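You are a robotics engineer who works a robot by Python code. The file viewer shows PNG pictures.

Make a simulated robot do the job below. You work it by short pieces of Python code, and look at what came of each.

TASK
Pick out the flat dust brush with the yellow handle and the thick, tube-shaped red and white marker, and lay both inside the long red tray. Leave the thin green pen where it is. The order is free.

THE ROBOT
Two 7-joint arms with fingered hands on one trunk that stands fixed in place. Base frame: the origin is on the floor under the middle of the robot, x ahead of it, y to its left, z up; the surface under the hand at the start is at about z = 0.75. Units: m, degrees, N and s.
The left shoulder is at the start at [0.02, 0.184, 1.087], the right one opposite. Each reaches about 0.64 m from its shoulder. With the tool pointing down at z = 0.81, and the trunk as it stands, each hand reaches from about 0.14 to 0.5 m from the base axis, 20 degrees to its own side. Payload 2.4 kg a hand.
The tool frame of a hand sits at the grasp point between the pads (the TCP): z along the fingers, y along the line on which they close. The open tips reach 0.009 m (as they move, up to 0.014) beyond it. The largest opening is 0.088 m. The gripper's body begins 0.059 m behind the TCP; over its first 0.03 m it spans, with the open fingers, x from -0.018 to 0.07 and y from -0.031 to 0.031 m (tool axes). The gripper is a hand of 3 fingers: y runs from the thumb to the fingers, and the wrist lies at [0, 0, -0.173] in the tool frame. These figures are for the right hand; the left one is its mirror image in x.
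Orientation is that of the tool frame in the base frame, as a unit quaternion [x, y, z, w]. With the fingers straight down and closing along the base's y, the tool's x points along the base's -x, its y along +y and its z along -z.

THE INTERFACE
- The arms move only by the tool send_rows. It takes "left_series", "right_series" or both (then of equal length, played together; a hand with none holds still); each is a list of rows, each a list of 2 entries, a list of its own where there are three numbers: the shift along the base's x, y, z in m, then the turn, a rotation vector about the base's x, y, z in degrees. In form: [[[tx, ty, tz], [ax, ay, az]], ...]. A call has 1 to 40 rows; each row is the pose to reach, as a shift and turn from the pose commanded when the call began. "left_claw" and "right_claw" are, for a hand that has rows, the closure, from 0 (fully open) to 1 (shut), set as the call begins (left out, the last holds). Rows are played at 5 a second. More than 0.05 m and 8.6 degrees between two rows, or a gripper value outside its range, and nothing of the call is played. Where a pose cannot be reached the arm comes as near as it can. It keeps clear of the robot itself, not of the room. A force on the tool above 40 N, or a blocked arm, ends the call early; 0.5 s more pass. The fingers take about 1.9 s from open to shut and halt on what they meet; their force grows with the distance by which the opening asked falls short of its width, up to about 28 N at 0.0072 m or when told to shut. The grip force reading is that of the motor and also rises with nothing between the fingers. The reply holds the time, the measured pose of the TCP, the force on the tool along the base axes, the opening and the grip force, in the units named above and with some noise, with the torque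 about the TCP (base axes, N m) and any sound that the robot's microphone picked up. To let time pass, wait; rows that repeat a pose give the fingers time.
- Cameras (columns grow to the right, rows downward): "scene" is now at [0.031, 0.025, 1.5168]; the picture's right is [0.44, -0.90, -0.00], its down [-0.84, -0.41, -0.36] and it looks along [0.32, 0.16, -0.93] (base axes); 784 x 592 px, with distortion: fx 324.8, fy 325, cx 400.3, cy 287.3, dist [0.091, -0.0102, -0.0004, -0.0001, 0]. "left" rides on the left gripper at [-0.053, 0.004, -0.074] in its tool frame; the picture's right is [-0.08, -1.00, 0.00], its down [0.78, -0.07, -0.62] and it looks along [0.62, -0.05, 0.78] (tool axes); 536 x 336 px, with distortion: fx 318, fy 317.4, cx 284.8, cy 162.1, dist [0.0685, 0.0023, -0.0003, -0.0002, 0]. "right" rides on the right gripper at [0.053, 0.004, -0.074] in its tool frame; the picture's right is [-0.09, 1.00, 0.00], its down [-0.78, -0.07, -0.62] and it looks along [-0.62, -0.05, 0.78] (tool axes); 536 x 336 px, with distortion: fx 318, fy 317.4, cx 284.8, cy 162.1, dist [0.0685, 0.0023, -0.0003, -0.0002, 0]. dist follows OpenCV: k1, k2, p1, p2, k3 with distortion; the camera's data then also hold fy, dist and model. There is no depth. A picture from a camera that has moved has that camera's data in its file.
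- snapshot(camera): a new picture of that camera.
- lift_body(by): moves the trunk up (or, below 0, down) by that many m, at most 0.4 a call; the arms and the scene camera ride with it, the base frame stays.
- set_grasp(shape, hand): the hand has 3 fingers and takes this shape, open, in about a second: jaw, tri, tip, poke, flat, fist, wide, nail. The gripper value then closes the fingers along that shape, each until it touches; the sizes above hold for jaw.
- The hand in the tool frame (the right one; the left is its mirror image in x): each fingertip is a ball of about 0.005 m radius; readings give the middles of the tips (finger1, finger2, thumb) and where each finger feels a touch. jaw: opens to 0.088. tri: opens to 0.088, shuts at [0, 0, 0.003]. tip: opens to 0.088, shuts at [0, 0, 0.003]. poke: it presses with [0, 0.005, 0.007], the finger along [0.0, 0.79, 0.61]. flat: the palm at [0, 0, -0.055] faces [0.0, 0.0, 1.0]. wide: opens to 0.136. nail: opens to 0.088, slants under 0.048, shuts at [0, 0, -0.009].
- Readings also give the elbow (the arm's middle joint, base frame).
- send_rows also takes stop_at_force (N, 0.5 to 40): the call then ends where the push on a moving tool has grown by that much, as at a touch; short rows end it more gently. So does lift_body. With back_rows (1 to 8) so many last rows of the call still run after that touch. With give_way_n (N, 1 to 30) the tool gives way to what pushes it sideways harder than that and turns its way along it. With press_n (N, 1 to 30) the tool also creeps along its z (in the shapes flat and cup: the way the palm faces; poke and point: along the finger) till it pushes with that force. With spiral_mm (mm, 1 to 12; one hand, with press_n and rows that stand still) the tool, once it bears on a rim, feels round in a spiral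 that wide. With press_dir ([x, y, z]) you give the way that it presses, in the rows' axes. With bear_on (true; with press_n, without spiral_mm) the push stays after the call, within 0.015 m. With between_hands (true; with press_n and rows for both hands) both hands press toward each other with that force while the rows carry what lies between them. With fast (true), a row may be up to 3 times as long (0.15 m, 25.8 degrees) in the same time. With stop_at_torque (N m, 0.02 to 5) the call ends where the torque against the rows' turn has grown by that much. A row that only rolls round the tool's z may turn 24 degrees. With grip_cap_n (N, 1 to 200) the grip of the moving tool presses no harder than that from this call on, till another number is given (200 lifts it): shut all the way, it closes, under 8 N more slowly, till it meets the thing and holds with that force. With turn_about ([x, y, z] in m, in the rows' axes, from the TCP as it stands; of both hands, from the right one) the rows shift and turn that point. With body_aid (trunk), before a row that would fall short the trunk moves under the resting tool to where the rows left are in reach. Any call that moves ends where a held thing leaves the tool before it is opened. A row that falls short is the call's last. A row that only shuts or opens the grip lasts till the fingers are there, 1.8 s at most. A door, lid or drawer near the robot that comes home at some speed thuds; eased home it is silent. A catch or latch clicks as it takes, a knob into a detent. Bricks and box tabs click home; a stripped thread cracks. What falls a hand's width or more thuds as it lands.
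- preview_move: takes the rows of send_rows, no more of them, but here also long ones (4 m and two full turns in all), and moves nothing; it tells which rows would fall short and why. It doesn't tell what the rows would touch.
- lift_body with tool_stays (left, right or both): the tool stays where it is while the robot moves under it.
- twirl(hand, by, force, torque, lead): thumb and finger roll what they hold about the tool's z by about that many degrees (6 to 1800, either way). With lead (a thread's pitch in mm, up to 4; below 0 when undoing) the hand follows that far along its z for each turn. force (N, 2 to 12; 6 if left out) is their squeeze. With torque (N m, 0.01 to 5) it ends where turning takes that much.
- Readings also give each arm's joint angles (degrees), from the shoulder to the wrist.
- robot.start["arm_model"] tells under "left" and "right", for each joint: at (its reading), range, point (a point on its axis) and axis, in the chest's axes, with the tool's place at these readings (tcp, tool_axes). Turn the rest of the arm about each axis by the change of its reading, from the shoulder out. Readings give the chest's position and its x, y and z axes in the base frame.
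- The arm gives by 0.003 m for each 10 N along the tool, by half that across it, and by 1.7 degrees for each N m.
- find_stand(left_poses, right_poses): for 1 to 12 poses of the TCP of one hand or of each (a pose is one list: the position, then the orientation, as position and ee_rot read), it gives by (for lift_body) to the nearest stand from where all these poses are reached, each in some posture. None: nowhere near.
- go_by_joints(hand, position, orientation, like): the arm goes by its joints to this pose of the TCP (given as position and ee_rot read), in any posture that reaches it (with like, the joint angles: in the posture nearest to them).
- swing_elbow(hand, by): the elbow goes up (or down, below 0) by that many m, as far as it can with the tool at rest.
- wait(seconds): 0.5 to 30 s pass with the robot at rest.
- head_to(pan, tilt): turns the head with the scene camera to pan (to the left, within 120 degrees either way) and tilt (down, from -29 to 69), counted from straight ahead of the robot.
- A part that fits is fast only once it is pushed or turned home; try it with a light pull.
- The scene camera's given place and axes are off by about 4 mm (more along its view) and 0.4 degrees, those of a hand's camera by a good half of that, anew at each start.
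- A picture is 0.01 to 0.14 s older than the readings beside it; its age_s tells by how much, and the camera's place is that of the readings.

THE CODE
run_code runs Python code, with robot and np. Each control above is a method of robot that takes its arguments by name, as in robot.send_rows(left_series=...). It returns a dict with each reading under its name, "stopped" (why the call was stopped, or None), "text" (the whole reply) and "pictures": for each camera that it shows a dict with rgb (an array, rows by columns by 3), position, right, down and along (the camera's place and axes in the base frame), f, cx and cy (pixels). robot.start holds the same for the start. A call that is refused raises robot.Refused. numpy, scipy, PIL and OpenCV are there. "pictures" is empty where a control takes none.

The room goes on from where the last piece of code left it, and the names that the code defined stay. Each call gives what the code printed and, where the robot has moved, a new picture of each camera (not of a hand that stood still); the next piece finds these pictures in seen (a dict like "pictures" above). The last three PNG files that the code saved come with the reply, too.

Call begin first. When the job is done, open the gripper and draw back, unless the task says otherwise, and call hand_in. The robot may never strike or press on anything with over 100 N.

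Request:
begin()

```text
The code runs in /workdir/runs/start0.
time: 0.0
left_position: [0.3518, 0.2529, 0.9732]
left_ee_rot: [0.0, 1.0, 0.0, 0.0]
left_contact_force: [0.3, -0.6, -1.2]
left_ft_torque: [0.01, 0.04, 0.0]
left_finger_gap: 0.0879
left_grasp_force: 0.0
left_shape: jaw
left_fingertips: [[-0.0085, 0.0486, 0.0025], [0.0084, 0.0493, 0.0025], [-0.0005, -0.0507, 0.0025]]
left_joint angles: [145.1, -0.4, -16.4, 96.9, 12.6, -50.1, 68.4]
left_elbow: [0.1778, 0.1893, 1.2668]
right_position: [0.3506, -0.0481, 1.0464]
right_ee_rot: [0.001, 1.0, 0.001, 0.001]
right_contact_force: [-0.5, 0.5, 0.4]
right_ft_torque: [0.01, 0.0, 0.0]
right_finger_gap: 0.0881
right_grasp_force: 0.1
right_shape: jaw
right_fingertips: [[0.0075, 0.0497, 0.004], [-0.0085, 0.0483, 0.0046], [0.0002, -0.0498, 0.0042]]
right_joint angles: [144.9, 1.3, 36.3, 82.1, -22.2, -70.4, -51.7]
right_elbow: [0.1763, -0.1724, 1.2714]
trunk travel left (down, up): [-0.3, 0.53]
chest position: [0.0006, 0.0002, 1.0871]
chest axes: [[1.0, -0.0002, -0.0003], [0.0002, 1.0, 0.0], [0.0003, 0.0, 1.0]]
head pan, tilt: [26.2, 68.8]
at 0 s; pictures: scene, right, left
```

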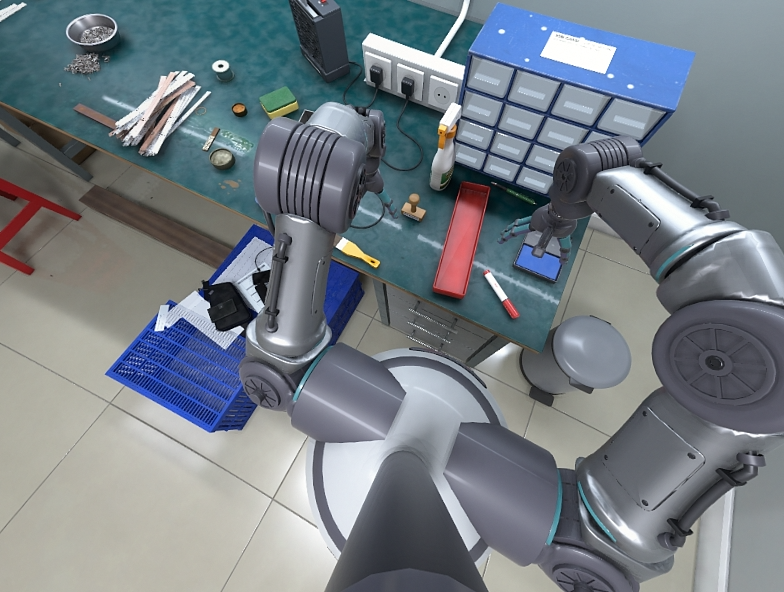

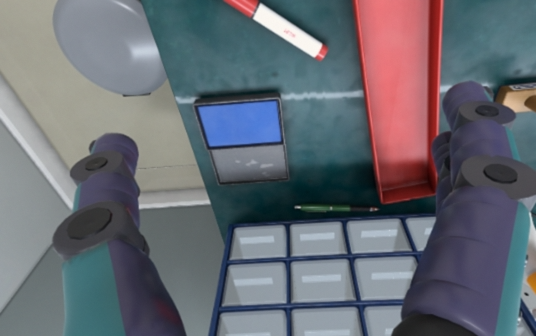

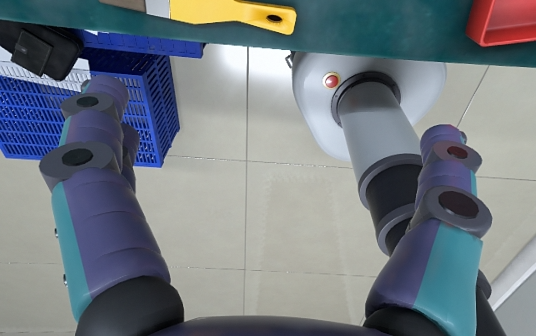

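```python
import numpy as np, cv2
from PIL import Image
from scipy.spatial.transform import Rotation as R
print(robot.start.keys())
for c,p in robot.start['pictures'].items():
    print(c,{k:v for k,v in p.items() if k!='rgb'})
print(robot.start['arm_model'])
def crop(p,box,s,name):
    im=Image.fromarray(p['rgb']).crop(box); im=im.resize((im.width*s,im.height*s),Image.BICUBIC); im.save(name)
crop(robot.start['pictures']['scene'],(300,130,620,360),4,'a.png')
```

```text
dict_keys(['stopped', 'text', 'time', 'left_position', 'left_ee_rot', 'left_contact_force', 'left_ft_torque', 'left_finger_gap', 'left_grasp_force', 'left_shape', 'left_fingertips', 'left_joint angles', 'left_elbow', 'right_position', 'right_ee_rot', 'right_contact_force', 'right_ft_torque', 'right_finger_gap', 'right_grasp_force', 'right_shape', 'right_fingertips', 'right_joint angles', 'right_elbow', 'trunk travel left (down, up)', 'chest position', 'chest axes', 'head pan, tilt', 'pictures', 'arm_model'])
scene {'position': array([0.031 , 0.025 , 1.5168]), 'right': array([ 4.42e-01, -8.97e-01, -1.00e-04]), 'down': array([-0.8362, -0.4119, -0.3621]), 'along': array([ 0.3248,  0.1601, -0.9321]), 'f': 324.8, 'cx': 400.3, 'cy': 287.3, 'fy': 325.0, 'dist': array([ 0.091 , -0.0102, -0.0004, -0.0001,  0.    ]), 'model': 'radial', 'age_s': 0.107}
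right {'position': array([ 0.2969, -0.0449,  1.1189]), 'right': array([ 0.0857,  0.9964, -0.001 ]), 'down': array([ 0.7802, -0.0665,  0.6219]), 'along': array([ 0.6196, -0.0541, -0.783 ]), 'f': 318.0, 'cx': 284.8, 'cy': 162.1, 'fy': 317.4, 'dist': array([ 0.0685,  0.0023, -0.0003, -0.0002,  0.    ]), 'model': 'radial', 'age_s': 0.101}
left {'position': array([0.4048, 0.2582, 1.0468]), 'right': array([ 8.370e-02, -9.965e-01, -5.000e-04]), 'down': array([-0.7814, -0.0659,  0.6206]), 'along': array([-0.6184, -0.0516, -0.7841]), 'f': 318.0, 'cx': 284.8, 'cy': 162.1, 'fy': 317.4, 'dist': array([ 0.0685,  0.0023, -0.0003, -0.0002,  0.    ]), 'model': 'radial', 'age_s': 0.099}
{'left': {'at': [145.14, -0.38, -16.45, 96.92, 12.57, -50.09, 68.43], 'range': [[-66.0, 170.0], [-23.0, 147.0], [-147.0, 147.0], [2.0, 144.0], [-164.0, 164.0], [-115.0, 115.0], [-172.0, 172.0]], 'point': [[0.0197, 0.1231, 0.0002], [0.0197, 0.1843, 0.0002], [0.0607, 0.1838, 0.0591], [0.177, 0.1901, 0.1822], [0.2448, 0.2107, 0.1565], [0.3519, 0.2531, 0.0602], [0.3519, 0.2531, 0.0052]], 'axis': [[0.0, -1.0, 0.0], [-0.8207, 0.0, 0.5714], [-0.5714, 0.0066, -0.8207], [-0.2287, 0.9591, 0.167], [-0.7136, -0.2819, 0.6414], [0.3674, -0.9301, 0.0], [-0.0002, -0.0001, 1.0]], 'slides': [False, False, False, False, False, False, False], 'tcp': [0.352, 0.2531, -0.1129], 'tool_axes': [[-1.0, 0.0003, -0.0002], [0.0003, 1.0, 0.0001], [0.0002, 0.0001, -1.0]]}, 'right': {'at': [144.93, 1.34, 36.29, 82.1, -22.24, -70.36, -51.74], 'range': [[-66.0, 170.0], [-23.0, 147.0], [-147.0, 147.0], [2.0, 144.0], [-164.0, 164.0], [-115.0, 115.0], [-172.0, 172.0]], 'point': [[0.0197, -0.1232, 0.0002], [0.0197, -0.1844, 0.0002], [0.0609, -0.1861, 0.059], [0.1745, -0.1745, 0.1842], [0.2394, -0.136, 0.1834], [0.3505, -0.0485, 0.1331], [0.3506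, -0.0485, 0.0781]], 'axis': [[0.0, -1.0, 0.0], [0.8186, 0.0, -0.5743], [0.5742, -0.0235, 0.8184], [-0.4737, 0.8057, 0.3555], [0.7403, 0.583, -0.3348], [0.619, -0.7854, 0.0012], [0.0019, -0.0001, -1.0]], 'slides': [False, False, False, False, False, False, False], 'tcp': [0.3508, -0.0485, -0.04], 'tool_axes': [[-1.0, 0.0002, -0.0019], [0.0002, 1.0, -0.0001], [0.0019, -0.0001, -1.0]]}}
at 0 s; pictures: a.png
```

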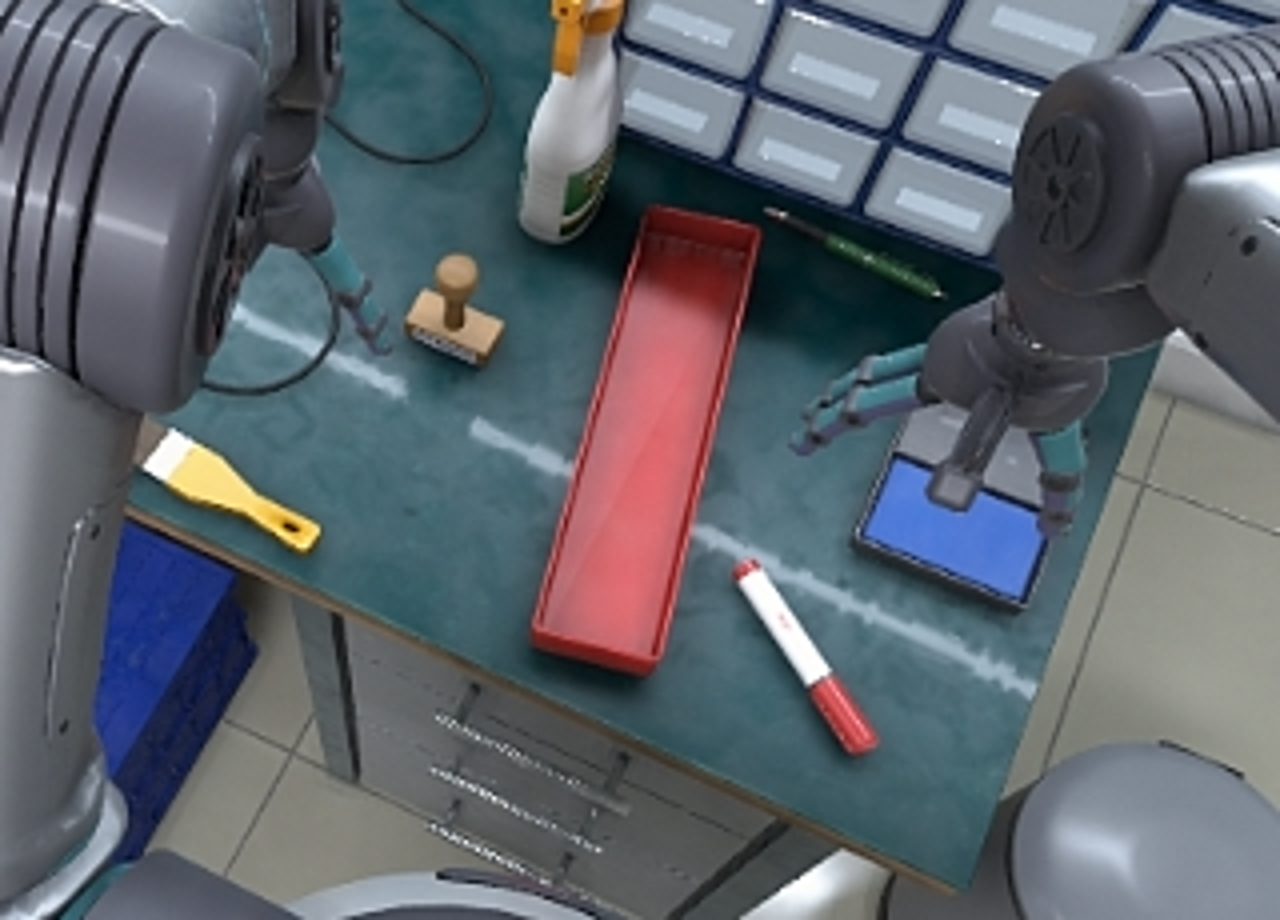

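```python
def KD(p): return np.array([[p['f'],0,p['cx']],[0,p.get('fy',p['f']),p['cy']],[0,0,1.]]), np.array(p.get('dist',np.zeros(5)),float)
def ray(p,uv):
    K,D=KD(p)
    n=cv2.undistortPointsIter(np.array([[uv]],float),K,D,None,None,(3,100,1e-9))[0,0]
    d=n[0]*np.array(p['right'])+n[1]*np.array(p['down'])+np.array(p['along'])
    return np.array(p['position']),d/np.linalg.norm(d)
def bp(p,uv,z=0.75):
    o,d=ray(p,uv); return o+d*(z-o[2])/d[2]
def proj(p,P):
    K,D=KD(p); P=np.atleast_2d(P)-p['position']
    c=np.stack([P@p['right'],P@p['down'],P@p['along']],1)
    return cv2.projectPoints(c,np.zeros(3),np.zeros(3),K,D)[0][:,0]
def tri(obs):
    A=np.zeros((3,3));b=np.zeros(3)
    for p,uv in obs:
        o,d=ray(p,uv);M=np.eye(3)-np.outer(d,d);A+=M;b+=M@o
    X=np.linalg.solve(A,b)
    return X,[np.round(proj(p,X)[0]-uv,1) for p,uv in obs]
np.set_printoptions(precision=4,suppress=True,linewidth=150)
S0=robot.start['pictures']['scene'];R0=robot.start['pictures']['right'];L0=robot.start['pictures']['left']
def z4(u,v): return (300+(u+.5)/4-.5,130+(v+.5)/4-.5)
for n,uv,z in [('tray fl',(533,630),.78),('tray fr',(660,662),.78),('tray bl',(648,207),.78),('tray br',(761,228),.78),('mk tip',(745,568),.76),('mk cap',(865,748),.76),('br end',(312,541),.755),('br ferr',(170,452),.755),('edge1',(130,510),.75),('edge2',(965,888),.75),('stamp',(455,335),.76),('bottle',(565,215),.75)]:
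    print(n,bp(S0,z4(*uv),z))
print(tri([(S0,z4(745,568)),(R0,(323,53))]))
print(tri([(S0,z4(648,207)),(R0,(436,194))]))
print(tri([(S0,z4(761,228)),(R0,(382,203))]))
print(tri([(S0,z4(945,297)),(R0,(294,208))]))
print(tri([(S0,z4(291,526)),(L0,(274,18))]))
print(tri([(S0,z4(533,630)),(L0,(480,44))]))
def ortho(p,x0,x1,y0,y1,z,name=None,res=0.0005,grid=0.05):
    xs=np.arange(x1,x0,-res);ys=np.arange(y1,y0,-res)
    X,Y=np.meshgrid(xs,ys,indexing='ij')
    P=np.stack([X.ravel(),Y.ravel(),np.full(X.size,z)],1)-p['position']
    c=np.stack([P@p['right'],P@p['down'],P@p['along']],1)
    a=c[:,0]/c[:,2];b=c[:,1]/c[:,2];K,D=KD(p);r2=a*a+b*b
    k=1+D[0]*r2+D[1]*r2*r2
    u=K[0,0]*(a*k+2*D[2]*a*b+D[3]*(r2+2*a*a))+K[0,2];v=K[1,1]*(b*k+D[2]*(r2+2*b*b)+2*D[3]*a*b)+K[1,2]
    u[(c[:,2]<=0)|(r2>4)]=-100
    im=cv2.remap(np.ascontiguousarray(p['rgb']),u.reshape(X.shape).astype(np.float32),v.reshape(X.shape).astype(np.float32),cv2.INTER_CUBIC)
    if grid:
        ov=im.copy()
        for x in np.arange(np.ceil(x0/grid)*grid,x1,grid):
            r=int(round((x1-x)/res));cv2.line(ov,(0,r),(im.shape[1],r),(255,255,0),1);cv2.putText(im,'%.2f'%x,(2,r-2),0,0.45,(255,255,255),1);cv2.putText(ov,'%.2f'%x,(2,r-2),0,0.45,(255,255,255),1)
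        for y in np.arange(np.ceil(y0/grid)*grid,y1,grid):
            cc=int(round((y1-y)/res));cv2.line(ov,(cc,0),(cc,im.shape[0]),(255,255,0),1);cv2.putText(im,'%.2f'%y,(cc+2,12),0,0.45,(255,255,255),1);cv2.putText(ov,'%.2f'%y,(cc+2,12),0,0.45,(255,255,255),1)
        im=cv2.addWeighted(im,.65,ov,.35,0)
    if name: Image.fromarray(im).save(name)
    return im
ortho(S0,0.15,0.7,-0.25,0.5,0.755,'a.png',res=0.0007)
```

```text
tray fl [0.3232 0.0807 0.78  ]
tray fr [0.338 0.004 0.78 ]
tray bl [0.642  0.1383 0.78  ]
tray br [0.6587 0.0627 0.78  ]
mk tip [ 0.4286 -0.0205  0.76  ]
mk cap [ 0.3493 -0.1258  0.76  ]
br end [0.3263 0.2358 0.755 ]
br ferr [0.3421 0.3499 0.755 ]
edge1 [0.2953 0.354  0.75  ]
edge2 [ 0.2988 -0.2051  0.75  ]
stamp [0.5044 0.2185 0.76  ]
bottle [0.635  0.1934 0.75  ]
(array([ 0.4172, -0.0174,  0.7853]), [array([-0.3, -0.9]), array([-1.7, -1.6])])
(array([0.6265, 0.1359, 0.7973]), [array([-0.2,  0.3]), array([-0.2,  0.7])])
(array([0.6387, 0.063 , 0.7997]), [array([-0.9,  0.7]), array([-0.9,  1.8])])
(array([ 0.6552, -0.0635,  0.782 ]), [array([-0.7,  0.1]), array([-1. ,  0.7])])
(array([0.3305, 0.258 , 0.7498]), [array([-1.4, -0.1]), array([ 4. , -1.7])])
(array([0.3265, 0.0835, 0.7664]), [array([-1. ,  0.4]), array([ 3.7, -1.9])])
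at 0 s; pictures: a.png
```

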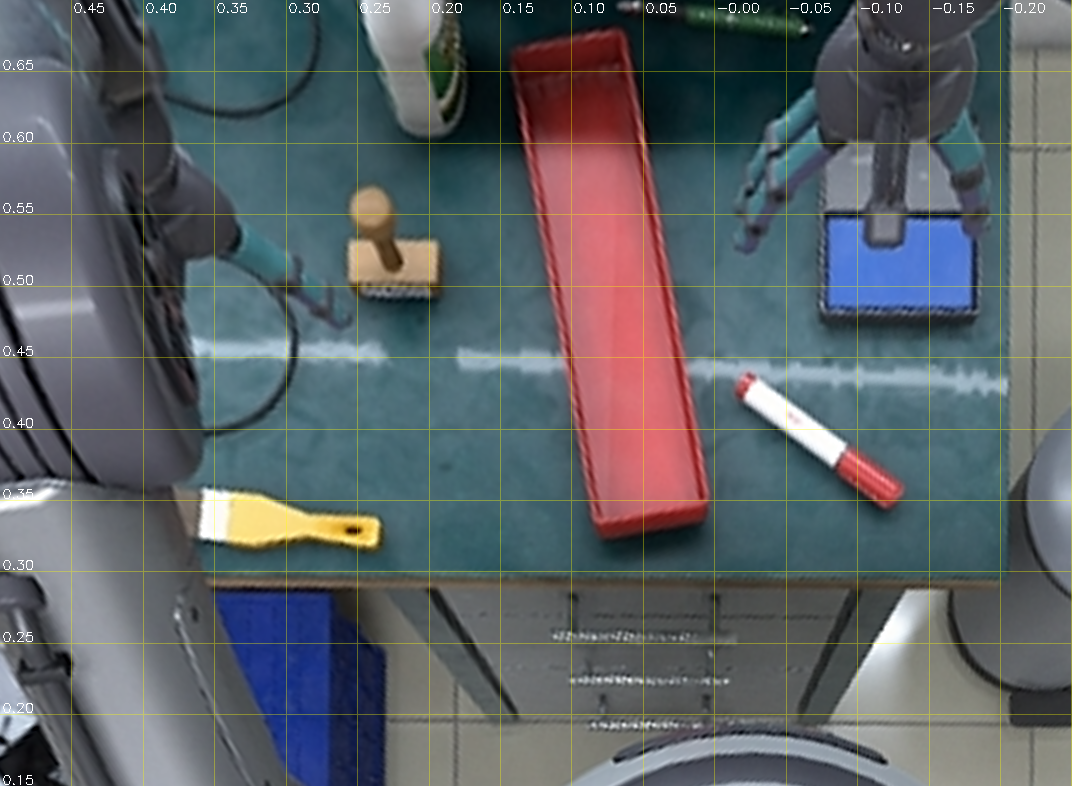

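```python
last=robot.start
Q0=R.from_quat([0,1,0,0])
def rot(yaw): return R.from_euler('z',yaw,degrees=True)*Q0
def show(r,h):
    print('t',r['time'],'stop',r['stopped'],h,np.array(r[h+'_position']),'rv',np.round((R.from_quat(r[h+'_ee_rot'])*Q0.inv()).as_rotvec(degrees=True),1),'F',r[h+'_contact_force'],'T',r[h+'_ft_torque'],'gap',r[h+'_finger_gap'],'gf',r[h+'_grasp_force'],'J',r[h+'_joint angles'],'elb',r[h+'_elbow'])
def mkrows(h,P,Q=None,step=0.03,ast=6):
    p0=np.array(last[h+'_position']);q0=R.from_quat(last[h+'_ee_rot'])
    d=np.array(P)-p0
    rv=np.zeros(3) if Q is None else (Q*q0.inv()).as_rotvec(degrees=True)
    n=int(max(1,np.ceil(np.linalg.norm(d)/step),np.ceil(np.linalg.norm(rv)/ast)))
    return [[list(map(float,d*i/n)),list(map(float,rv*i/n))] for i in range(1,n+1)]
def move(h,P,Q=None,step=0.03,ast=6,claw=None,hold=0,**k):
    global last
    rows=mkrows(h,P,Q,step,ast); rows+= [rows[-1]]*hold
    a={h+'_series':rows}
    if claw is not None:a[h+'_claw']=claw
    last=robot.send_rows(**a,**k); show(last,h); return last
def prev(h,P,Q=None):
    print(robot.preview_move(**{h+'_series':mkrows(h,P,Q)})['text'])
prev('left',[0.34,0.23,0.95],rot(-88))
prev('left',[0.335,0.31,0.76],rot(-88))
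prev('left',[0.44,0.06,0.78],rot(10))
prev('right',[0.385,-0.07,0.76],rot(53))
prev('right',[0.56,0.09,0.78],rot(10))
prev('right',[0.42,0.06,0.78],rot(10))
```

```text
every row is in reach
left fingertips at the last pose, as now bent (base frame): [[0.39, 0.224, 0.947], [0.389, 0.24, 0.947], [0.29, 0.228, 0.947]]
every row is in reach
left fingertips at the last pose, as now bent (base frame): [[0.385, 0.304, 0.757], [0.384, 0.32, 0.757], [0.285, 0.308, 0.757]]
every row is in reach
left fingertips at the last pose, as now bent (base frame): [[0.44, 0.11, 0.777], [0.424, 0.107, 0.777], [0.449, 0.011, 0.777]]
every row is in reach
right fingertips at the last pose, as now bent (base frame): [[0.342, -0.047, 0.756], [0.351, -0.035, 0.756], [0.426, -0.1, 0.757]]
right hand would fall short: row 6, 7, 8, 9, 10, 11, 12, 13 (row 6: joint 2 at its end (1 is at the shoulder); short by 0.013 m and 0.0 degrees; no clear posture reaches the last pose from here; with body_aid the robot looks for a place from which the rows are in reach)
right fingertips at the last pose, as now bent (base frame): [[0.544, 0.136, 0.776], [0.56, 0.139, 0.776], [0.569, 0.04, 0.777]]
right hand would fall short: row 9, 10 (row 9: joint 2 at its end (1 is at the shoulder); short by 0.013 m and 0.0 degrees; no clear posture reaches the last pose from here; it does with the tool turned by [25.0, -17.0, 0.0] degrees about the base axes; with body_aid the robot looks for a place from which the rows are in reach)
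right fingertips at the last pose, as now bent (base frame): [[0.404, 0.106, 0.776], [0.42, 0.109, 0.776], [0.429, 0.01, 0.777]]
at 0 s; pictures: scene
```

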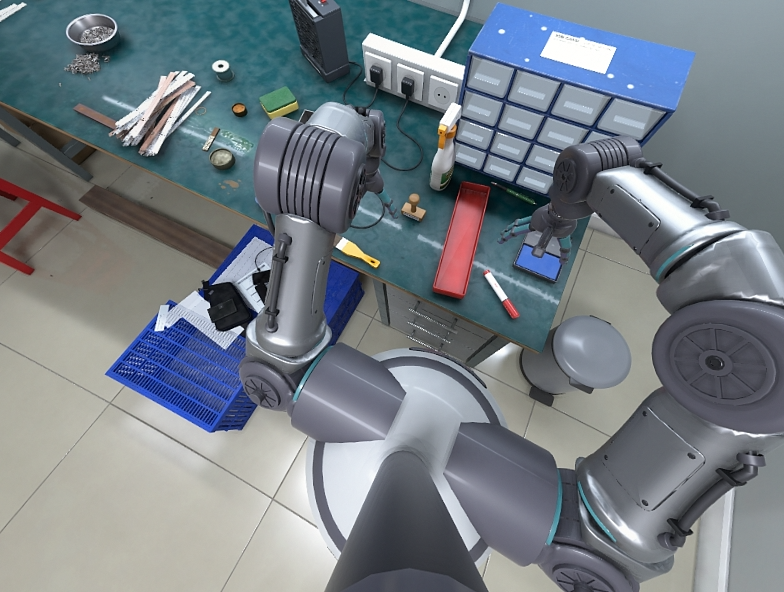

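```python
move('left',[0.34,0.23,0.93],rot(-88))
L1=robot.snapshot(camera='left')['pictures']['left']
ortho(L1,0.25,0.45,0.18,0.5,0.755,'a.png',res=0.0003,grid=0.02)
```

```text
t 3.4 stop None left [0.3413 0.2311 0.9288] rv [  0.1   0.1 -88.1] F [1.1, -0.4, -0.5] T [0.0, 0.03, 0.0] gap 0.0879 gf 0.1 J [143.1, 13.4, 0.7, 104.2, -17.9, -39.6, 8.3] elb [0.1827, 0.2381, 1.257]
at 3 s; pictures: scene, left, a.png
```

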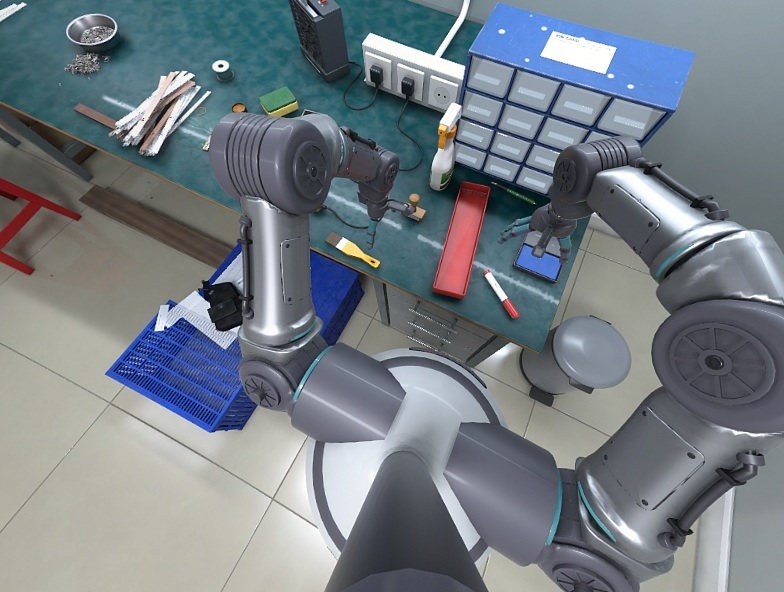

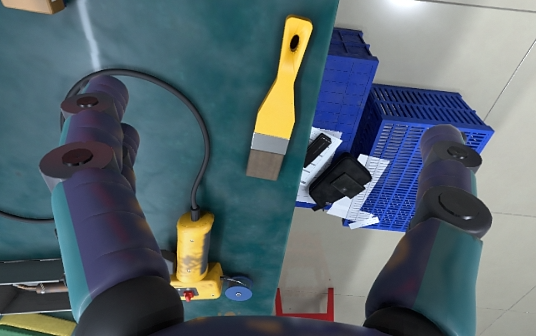

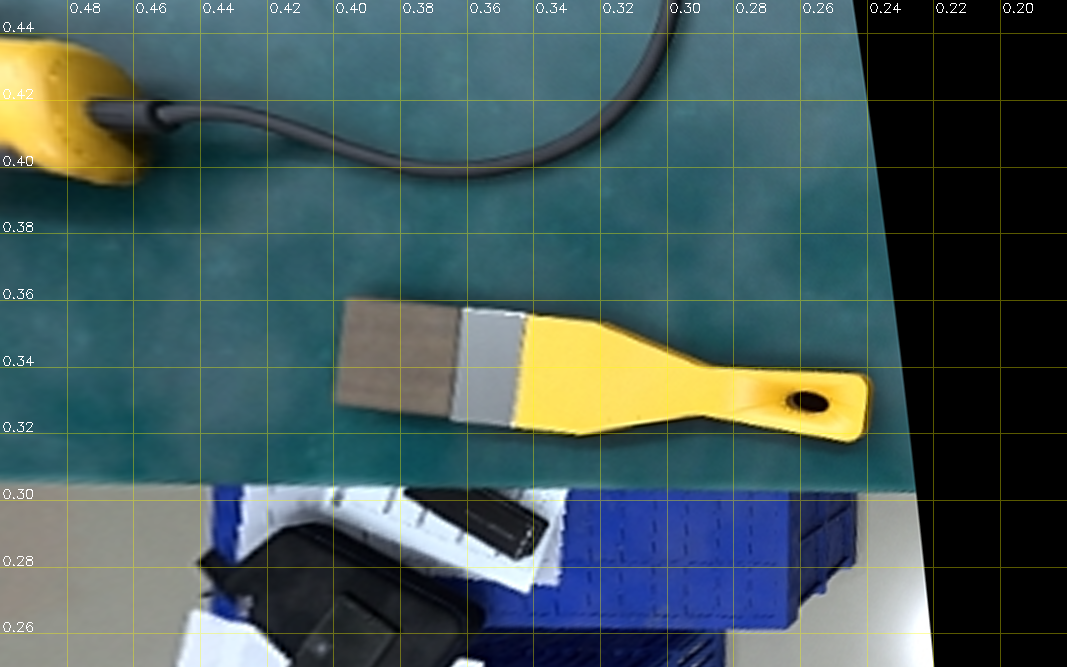

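```python
move('left',[0.333,0.28,0.84],rot(-96))
L2=robot.snapshot(camera='left')['pictures']['left']
crop(L1,(200,0,400,220),4,'a.png');crop(L2,(160,0,400,240),4,'b.png')
ortho(L2,0.25,0.45,0.18,0.5,0.755,'c.png',res=0.0003,grid=0.02)
```

```text
t 4.7 stop None left [0.333  0.2808 0.8419] rv [  0.    0.1 -95.8] F [1.2, -0.7, 0.9] T [-0.03, 0.02, 0.0] gap 0.0879 gf 0.1 J [127.5, 22.2, -2.7, 100.4, -25.3, -27.0, -2.5] elb [0.2097, 0.2763, 1.1994]
at 5 s; pictures: scene, left, a.png, b.png, c.png
```

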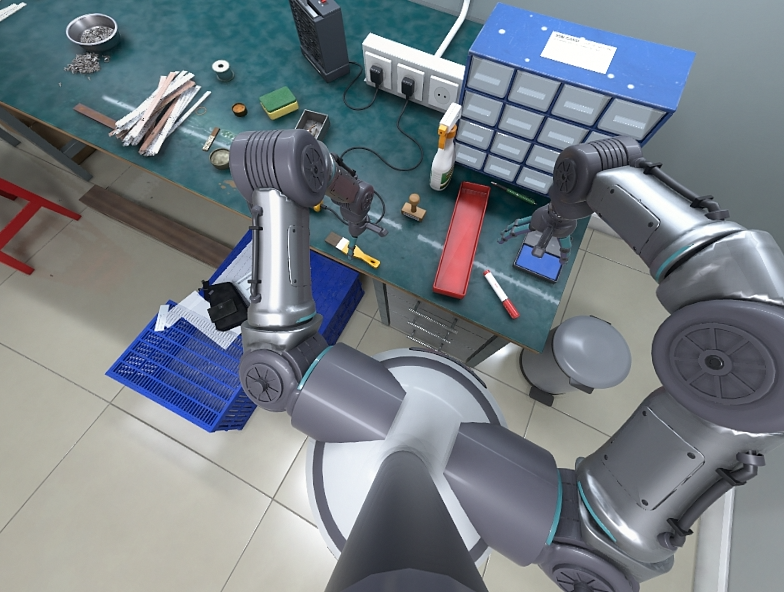

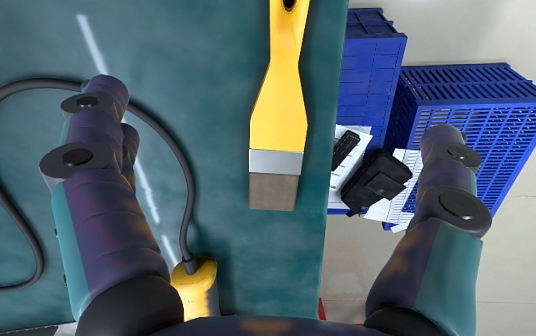

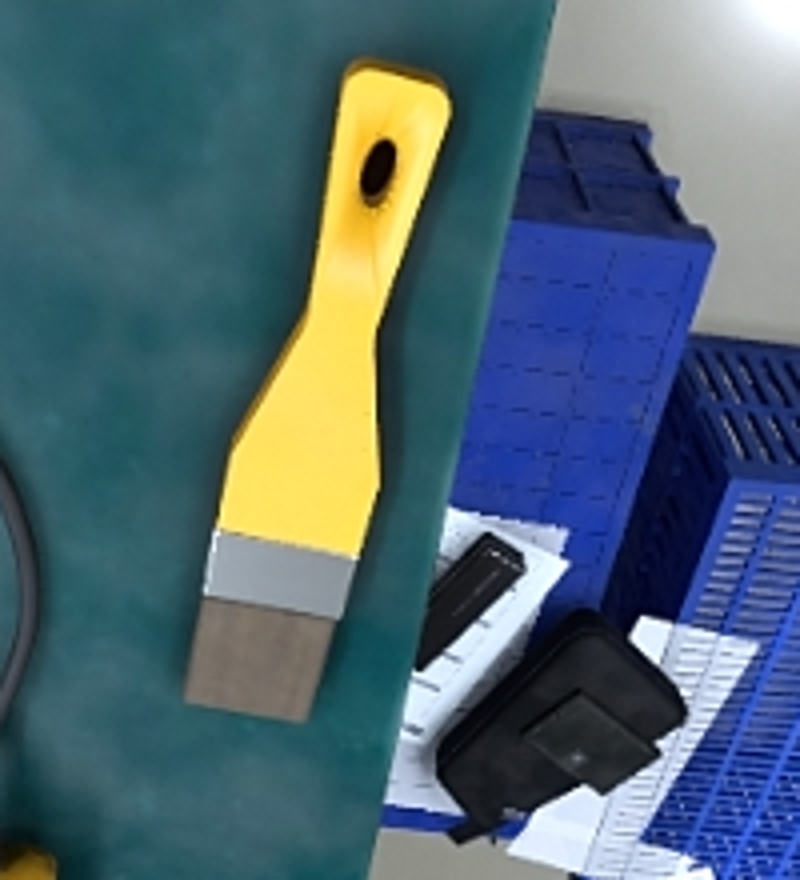

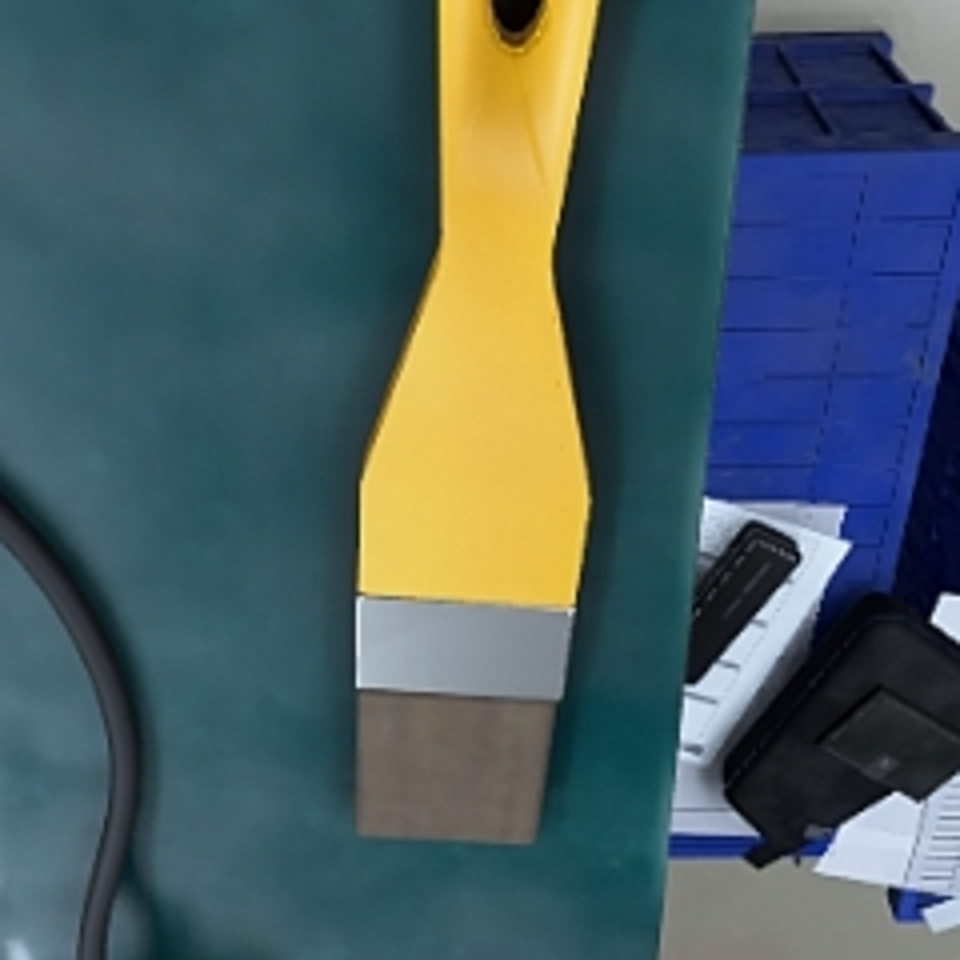

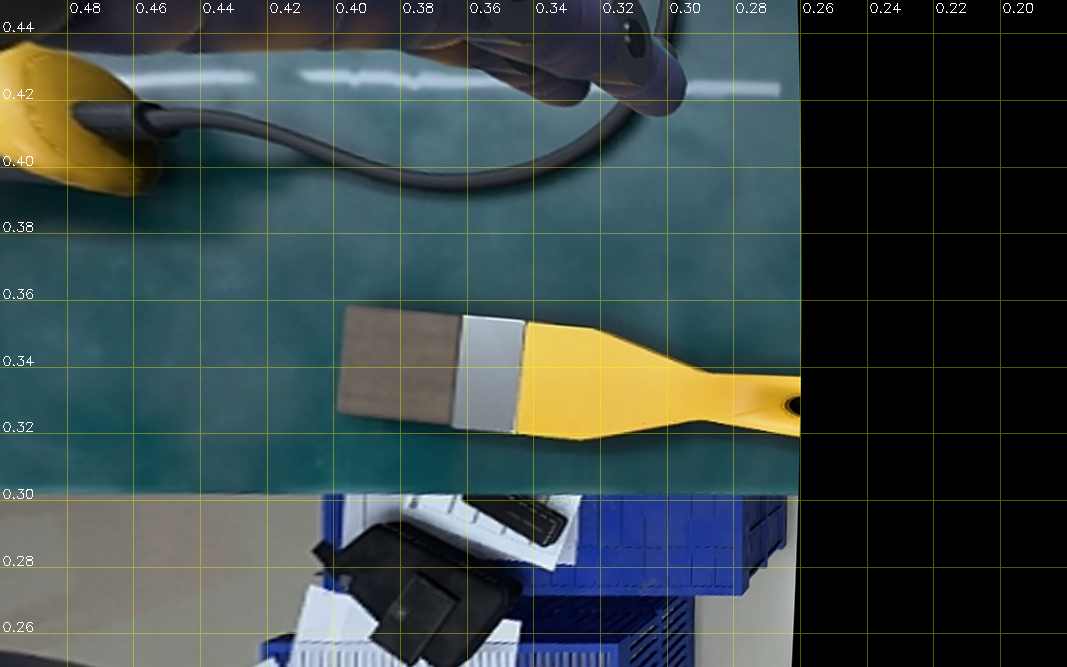

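```python
a=lambda u,v:(200+(u+.5)/4-.5,(v+.5)/4-.5)
b=lambda u,v:(160+(u+.5)/4-.5,(v+.5)/4-.5)
for u1,u2 in [((217,531),(360,595)),((357,560),(574,607)),((203,596),(357,686)),((342,619),(562,699)),((186,702),(358,834)),((306,722),(534,843)),((378,487),(590,497)),((377,335),(553,258))]:
    print(tri([(L1,a(*u1)),(L2,b(*u2))]))
move('left',[0.336,0.331,0.80],rot(-96),claw=0.38,hold=3)
print(last['left_fingertips'])
```

```text
(array([0.3559, 0.3543, 0.7382]), [array([0.1, 0.3]), array([-0.2, -0.4])])
(array([0.3183, 0.3722, 0.7185]), [array([0.3, 0.2]), array([-0.5, -0.3])])
(array([0.3583, 0.3749, 0.738 ]), [array([0.2, 0.3]), array([-0.3, -0.4])])
(array([0.3218, 0.3744, 0.7429]), [array([0.6, 0.4]), array([-1. , -0.4])])
(array([0.3603, 0.405 , 0.7459]), [array([0.5, 0.4]), array([-0.7, -0.6])])
(array([0.3272, 0.4085, 0.7457]), [array([0.9, 0.4]), array([-1.4, -0.5])])
(array([0.3139, 0.3611, 0.6972]), [array([-0. , -0.1]), array([0. , 0.1])])
(array([0.3243, 0.2913, 0.7517]), [array([ 0.7, -0.5]), array([-1. ,  0.9])])
t 6.2 stop None left [0.3344 0.3299 0.8004] rv [ -0.3  -0.4 -96.1] F [0.1, 0.1, 0.1] T [0.01, -0.01, -0.02] gap 0.0535 gf 0.0 J [117.6, 31.6, -1.5, 88.9, -27.3, -27.7, -10.7] elb [0.2097, 0.306, 1.1577]
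[[-0.0078, 0.032, 0.0041], [0.0074, 0.0314, 0.0039], [0.0003, -0.033, 0.0032]]
at 6 s; pictures: scene, left
```

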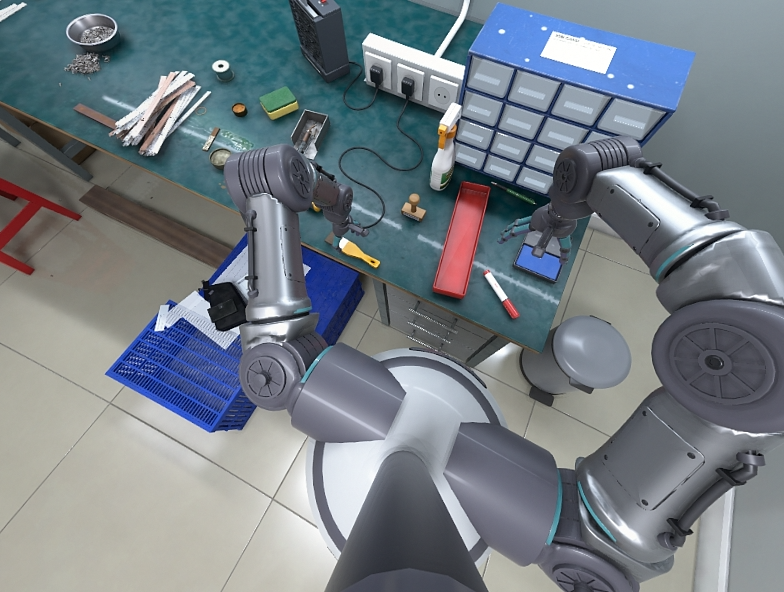

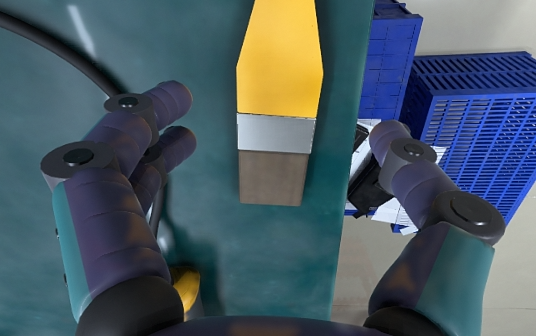

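```python
L3=seen['left']
crop(L3,(160,0,400,240),4,'b.png')
ortho(L3,0.25,0.45,0.18,0.5,0.757,'c.png',res=0.0003,grid=0.02)
for u1,u2,u3 in [((217,531),(360,595),(237,112.5)),((357,560),(574,607),(316,118)),((203,596),(357,686),(237.5,149)),((342,619),(562,699),(310.5,153.5)),((186,702),(358,834),(240,203)),((306,722),(534,843),(301,206))]:
    print(tri([(L1,a(*u1)),(L2,b(*u2)),(L3,u3)]))
```

```text
(array([0.3547, 0.3456, 0.75  ]), [array([ 0.9, -0.3]), array([-1.1, -0.6]), array([-0.3,  1.9])])
(array([0.321 , 0.3457, 0.7552]), [array([ 1.3, -0.9]), array([-1.4,  0.6]), array([-0.7,  1.3])])
(array([0.3576, 0.3691, 0.7445]), [array([ 0.6, -0.4]), array([-0.9, -0.7]), array([0.1, 1.8])])
(array([0.3223, 0.3676, 0.7508]), [array([ 1. , -0.3]), array([-1.1, -0.4]), array([-0.4,  1.3])])
(array([0.3605, 0.4062, 0.7444]), [array([0.4, 0.3]), array([-0.6, -0.9]), array([-0.1,  0.7])])
(array([0.3267, 0.4093, 0.7445]), [array([1.3, 0.3]), array([-0.8, -0.9]), array([-1.5,  0.8])])
at 6 s; pictures: b.png, c.png
```

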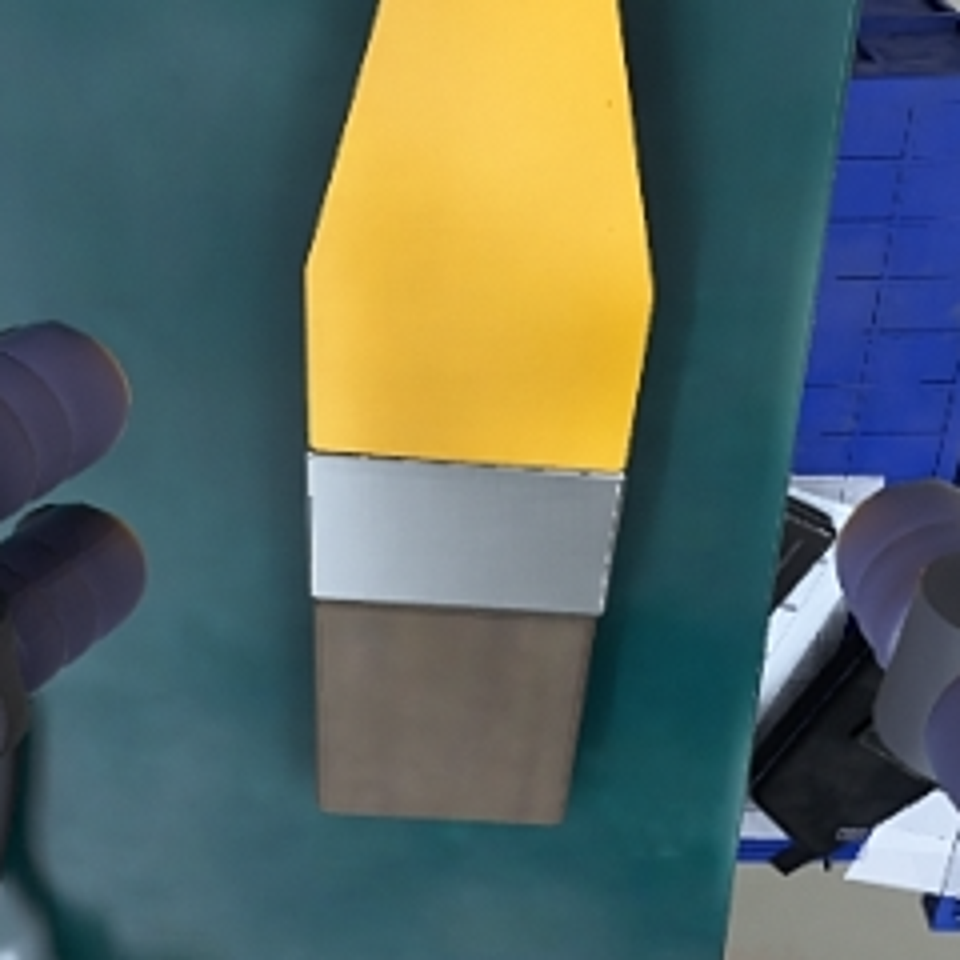

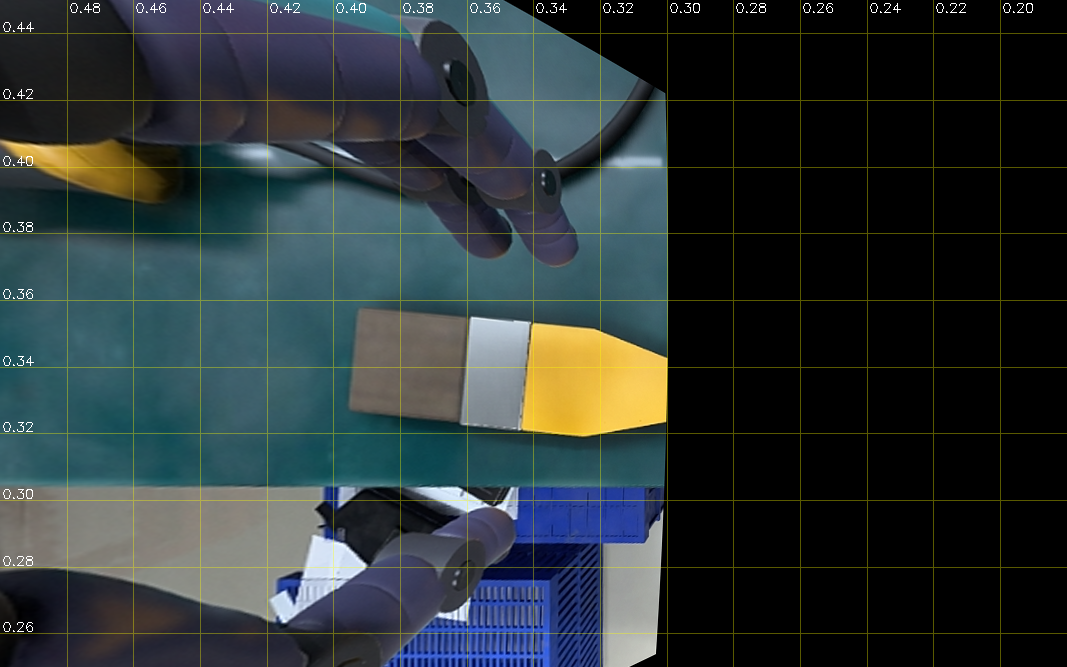

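```python
move('left',[0.3368,0.335,0.778],rot(-96),claw=0.47,hold=3,step=0.01)
L4=robot.snapshot(camera='left')['pictures']['left']; Image.fromarray(L4['rgb']).save('a.png')
move('left',[0.3368,0.335,0.745],rot(-96),step=0.002,stop_at_force=2.5)
print(last['text'])
```

```text
t 7.5 stop None left [0.3379 0.3341 0.7776] rv [ -0.1   0.3 -96.2] F [-0.6, 0.2, 0.2] T [0.01, 0.01, -0.02] gap 0.0454 gf 0.0 J [111.4, 31.8, 0.7, 84.0, -26.9, -27.2, -11.6] elb [0.2193, 0.3099, 1.1387]
t 10.2 stop stopped in row 11 (left hand): the force on the tool changed by as much as was asked; the commanded pose now lies on the row's line, as far along as the tool got left [0.3362 0.3353 0.7587] rv [  0.4   0.1 -96.2] F [-0.1, -0.2, 1.3] T [-0.01, 0.0, 0.01] gap 0.0458 gf 0.1 J [107.2, 31.8, 2.0, 81.6, -26.6, -25.2, -11.9] elb [0.221, 0.3111, 1.1208]
time: 10.2
left_position: [0.3362, 0.3353, 0.7587]
left_ee_rot: [0.744, 0.668, 0.003, -0.001]
left_contact_force: [-0.1, -0.2, 1.3]
left_ft_torque: [-0.01, 0.0, 0.01]
left_finger_gap: 0.0458
left_grasp_force: 0.1
left_shape: jaw
left_fingertips: [[-0.0071, 0.0278, 0.0026], [0.0081, 0.0281, 0.0029], [0.0003, -0.0291, 0.0018]]
left_touch: [[-0.0094, 0.029, 0.0093], [0.0064, 0.0297, 0.0089], -]
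left_joint angles: [107.2, 31.8, 2.0, 81.6, -26.6, -25.2, -11.9]
left_elbow: [0.221, 0.3111, 1.1208]
right_position: [0.3508, -0.048, 1.0461]
right_ee_rot: [0.001, 1.0, 0.001, 0.001]
right_contact_force: [-0.2, 0.1, 0.3]
right_ft_torque: [0.0, 0.0, 0.06]
right_finger_gap: 0.0881
right_grasp_force: 0.1
right_shape: jaw
right_fingertips: [[0.0075, 0.0497, 0.004], [-0.0085, 0.0483, 0.0046], [0.0002, -0.0498, 0.0042]]
right_joint angles: [144.8, 1.3, 36.3, 82.0, -22.2, -70.3, -51.8]
right_elbow: [0.1756, -0.1755, 1.2714]
left joints allow a turn about the tool's z of: [180.0, -250.0]
trunk travel left (down, up): [-0.3, 0.53]
chest position: [0.0005, 0.0002, 1.0871]
chest axes: [[1.0, 0.0, -0.0002], [0.0, 1.0, -0.0001], [0.0002, 0.0001, 1.0]]
head pan, tilt: [26.2, 68.8]
stopped in row 11 (left hand): the force on the tool changed by as much as was asked; the commanded pose now lies on the row's line, as far along as the tool got
at 10 s; pictures: scene, left, a.png
```

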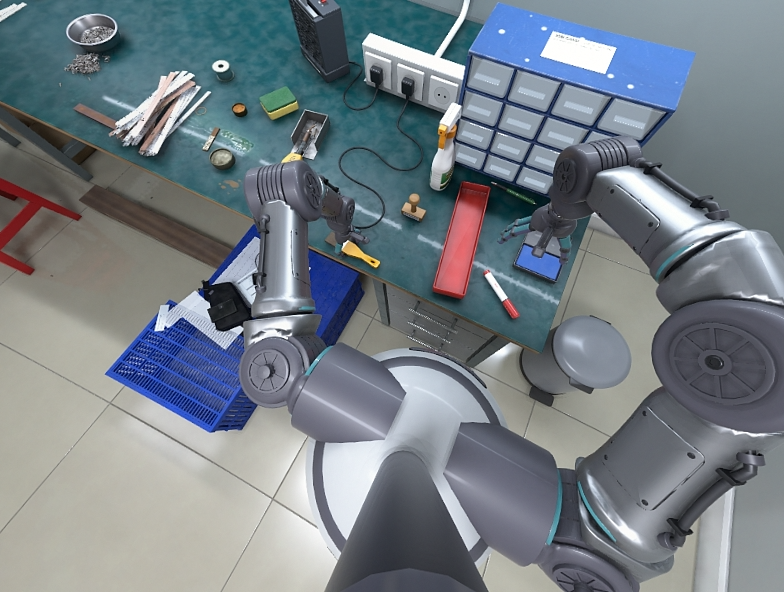

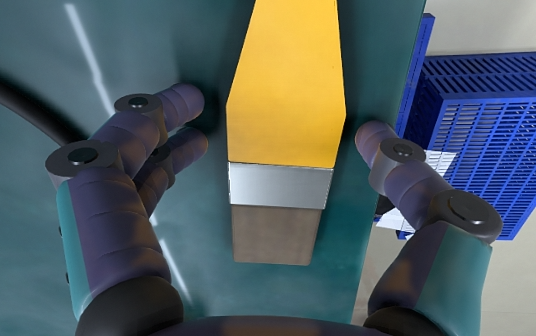

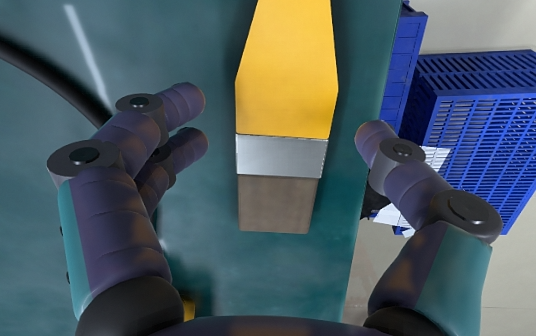

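```python
last=robot.send_rows(left_series=[[[-0.0005,0,0.0006],[0,0,0]]]*2); show(last,'left')
last=robot.send_rows(left_series=[[[0,0,0],[0,0,0]]]*8,left_claw=1.0,grip_cap_n=12); show(last,'left')
print(last['left_fingertips'],last.get('left_touch'))
Image.fromarray(robot.snapshot(camera='left')['pictures']['left']['rgb']).save('a.png')
last=robot.send_rows(left_series=[[[0,0,0.005*i],[0,0,0]] for i in range(1,6)]); show(last,'left')
print(last['left_fingertips'],last.get('left_touch'))
```

```text
t 10.7 stop None left [0.3365 0.3352 0.761 ] rv [  0.4   0.1 -96.2] F [-0.1, 1.2, -1.1] T [-0.01, 0.0, -0.02] gap 0.0462 gf 0.1 J [107.5, 31.8, 1.8, 82.1, -26.7, -25.0, -11.8] elb [0.2235, 0.3101, 1.1226]
t 13.5 stop None left [0.3366 0.3353 0.761 ] rv [  0.4   0.1 -96.2] F [-0.4, 0.2, -0.2] T [0.01, 0.0, -0.03] gap 0.0293 gf 12.0 J [107.4, 31.8, 1.8, 82.0, -26.7, -25.1, -11.8] elb [0.2235, 0.3101, 1.1226]
[[-0.0078, 0.0205, 0.0031], [0.0075, 0.0199, 0.0035], [-0.0001, -0.0194, 0.0031]] [[-0.0079, 0.017, 0.004], [0.0084, 0.0172, 0.0025], [0.0004, -0.0165, 0.0026]]
t 14.8 stop None left [0.3378 0.3343 0.7854] rv [  0.4   0.1 -96.2] F [0.6, 0.8, -0.2] T [0.01, -0.02, -0.01] gap 0.0293 gf 12.1 J [113.8, 31.6, -0.6, 86.0, -26.9, -26.8, -11.5] elb [0.217, 0.31, 1.1423]
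[[-0.0078, 0.0205, 0.0031], [0.0075, 0.0199, 0.0035], [-0.0001, -0.0194, 0.0031]] [[-0.0077, 0.0175, 0.0031], [0.0075, 0.017, 0.0021], [0.0005, -0.0176, 0.0026]]
at 15 s; pictures: scene, left, a.png
```

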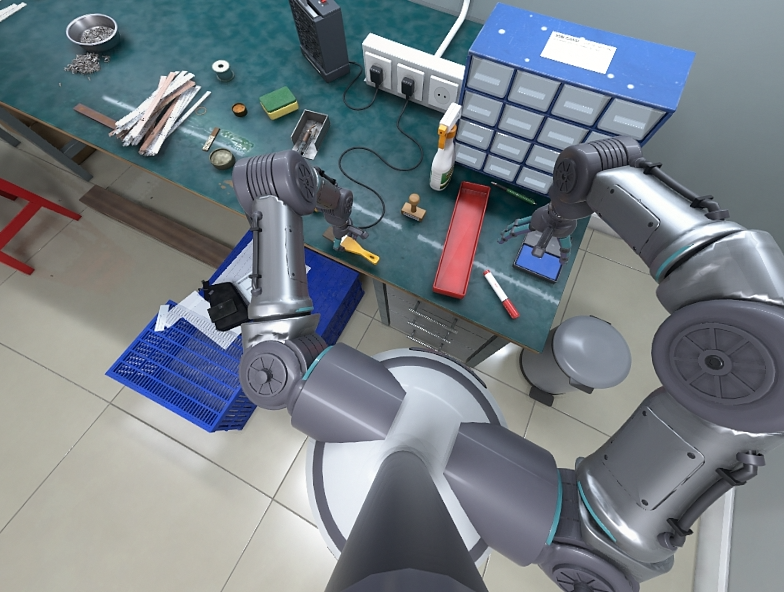

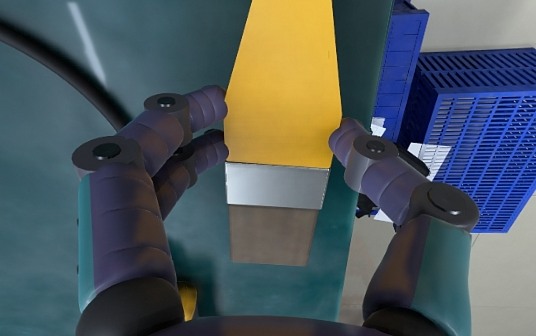

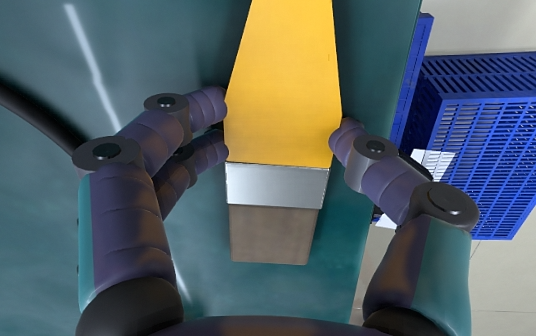

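```python
def totool(p,r,h):
    Rm=R.from_quat(r[h+'_ee_rot']).as_matrix();t=np.array(r[h+'_position'])
    q=dict(p);q['position']=Rm.T@(p['position']-t)
    for k in('right','down','along'):q[k]=Rm.T@p[k]
    return q
L5=seen['left'];T=totool(L5,last,'left');print(T['position'])
def bpx(p,uv,x):
    o,d=ray(p,uv);return o+d*(x-o[0])/d[0]
for n,uv,x in [('f1 dist joint',(166,102),-0.0145),('f1 mid joint',(104,151),-0.016),('th dist',(375,146),-0.0065),('th mid',(452,200),-0.008),('f1 dist out',(143,103),-0.0145),('f1 mid out',(72,155),-0.016),('th dist out',(398,150),-.0065),('th mid out',(486,210),-0.008)]:
    print(n,bpx(T,uv,x))
move('left',[0.345,0.33,0.86],None,step=0.02)
move('right',[0.33,-0.03,0.93],rot(15))
R1=robot.snapshot(camera='right')['pictures']['right']
```

```text
[-0.054   0.002  -0.0736]
f1 dist joint [-0.0145  0.0277 -0.0032]
f1 mid joint [-0.016   0.032  -0.0258]
th dist [-0.0065 -0.0262 -0.0041]
th mid [-0.008  -0.0375 -0.0247]
f1 dist out [-0.0145  0.0325 -0.0046]
f1 mid out [-0.016   0.0365 -0.0275]
th dist out [-0.0065 -0.032  -0.0053]
th mid out [-0.008  -0.0435 -0.027 ]
t 16.1 stop None left [0.3429 0.3317 0.8603] rv [  0.4   0.1 -96.2] F [-0.6, 1.2, -0.1] T [0.03, -0.01, 0.01] gap 0.0292 gf 12.1 J [129.6, 30.0, -4.7, 91.7, -26.2, -35.7, -11.2] elb [0.1985, 0.307, 1.1973]
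t 17.4 stop None right [ 0.3293 -0.0314  0.9282] rv [-0.1  0.  14.9] F [-0.2, 0.3, -1.1] T [0.01, 0.02, 0.03] gap 0.0881 gf 0.0 J [134.4, -3.3, 34.2, 96.9, -30.8, -46.2, -55.1] elb [0.2047, -0.1571, 1.2392]
at 17 s; pictures: scene, right, left
```

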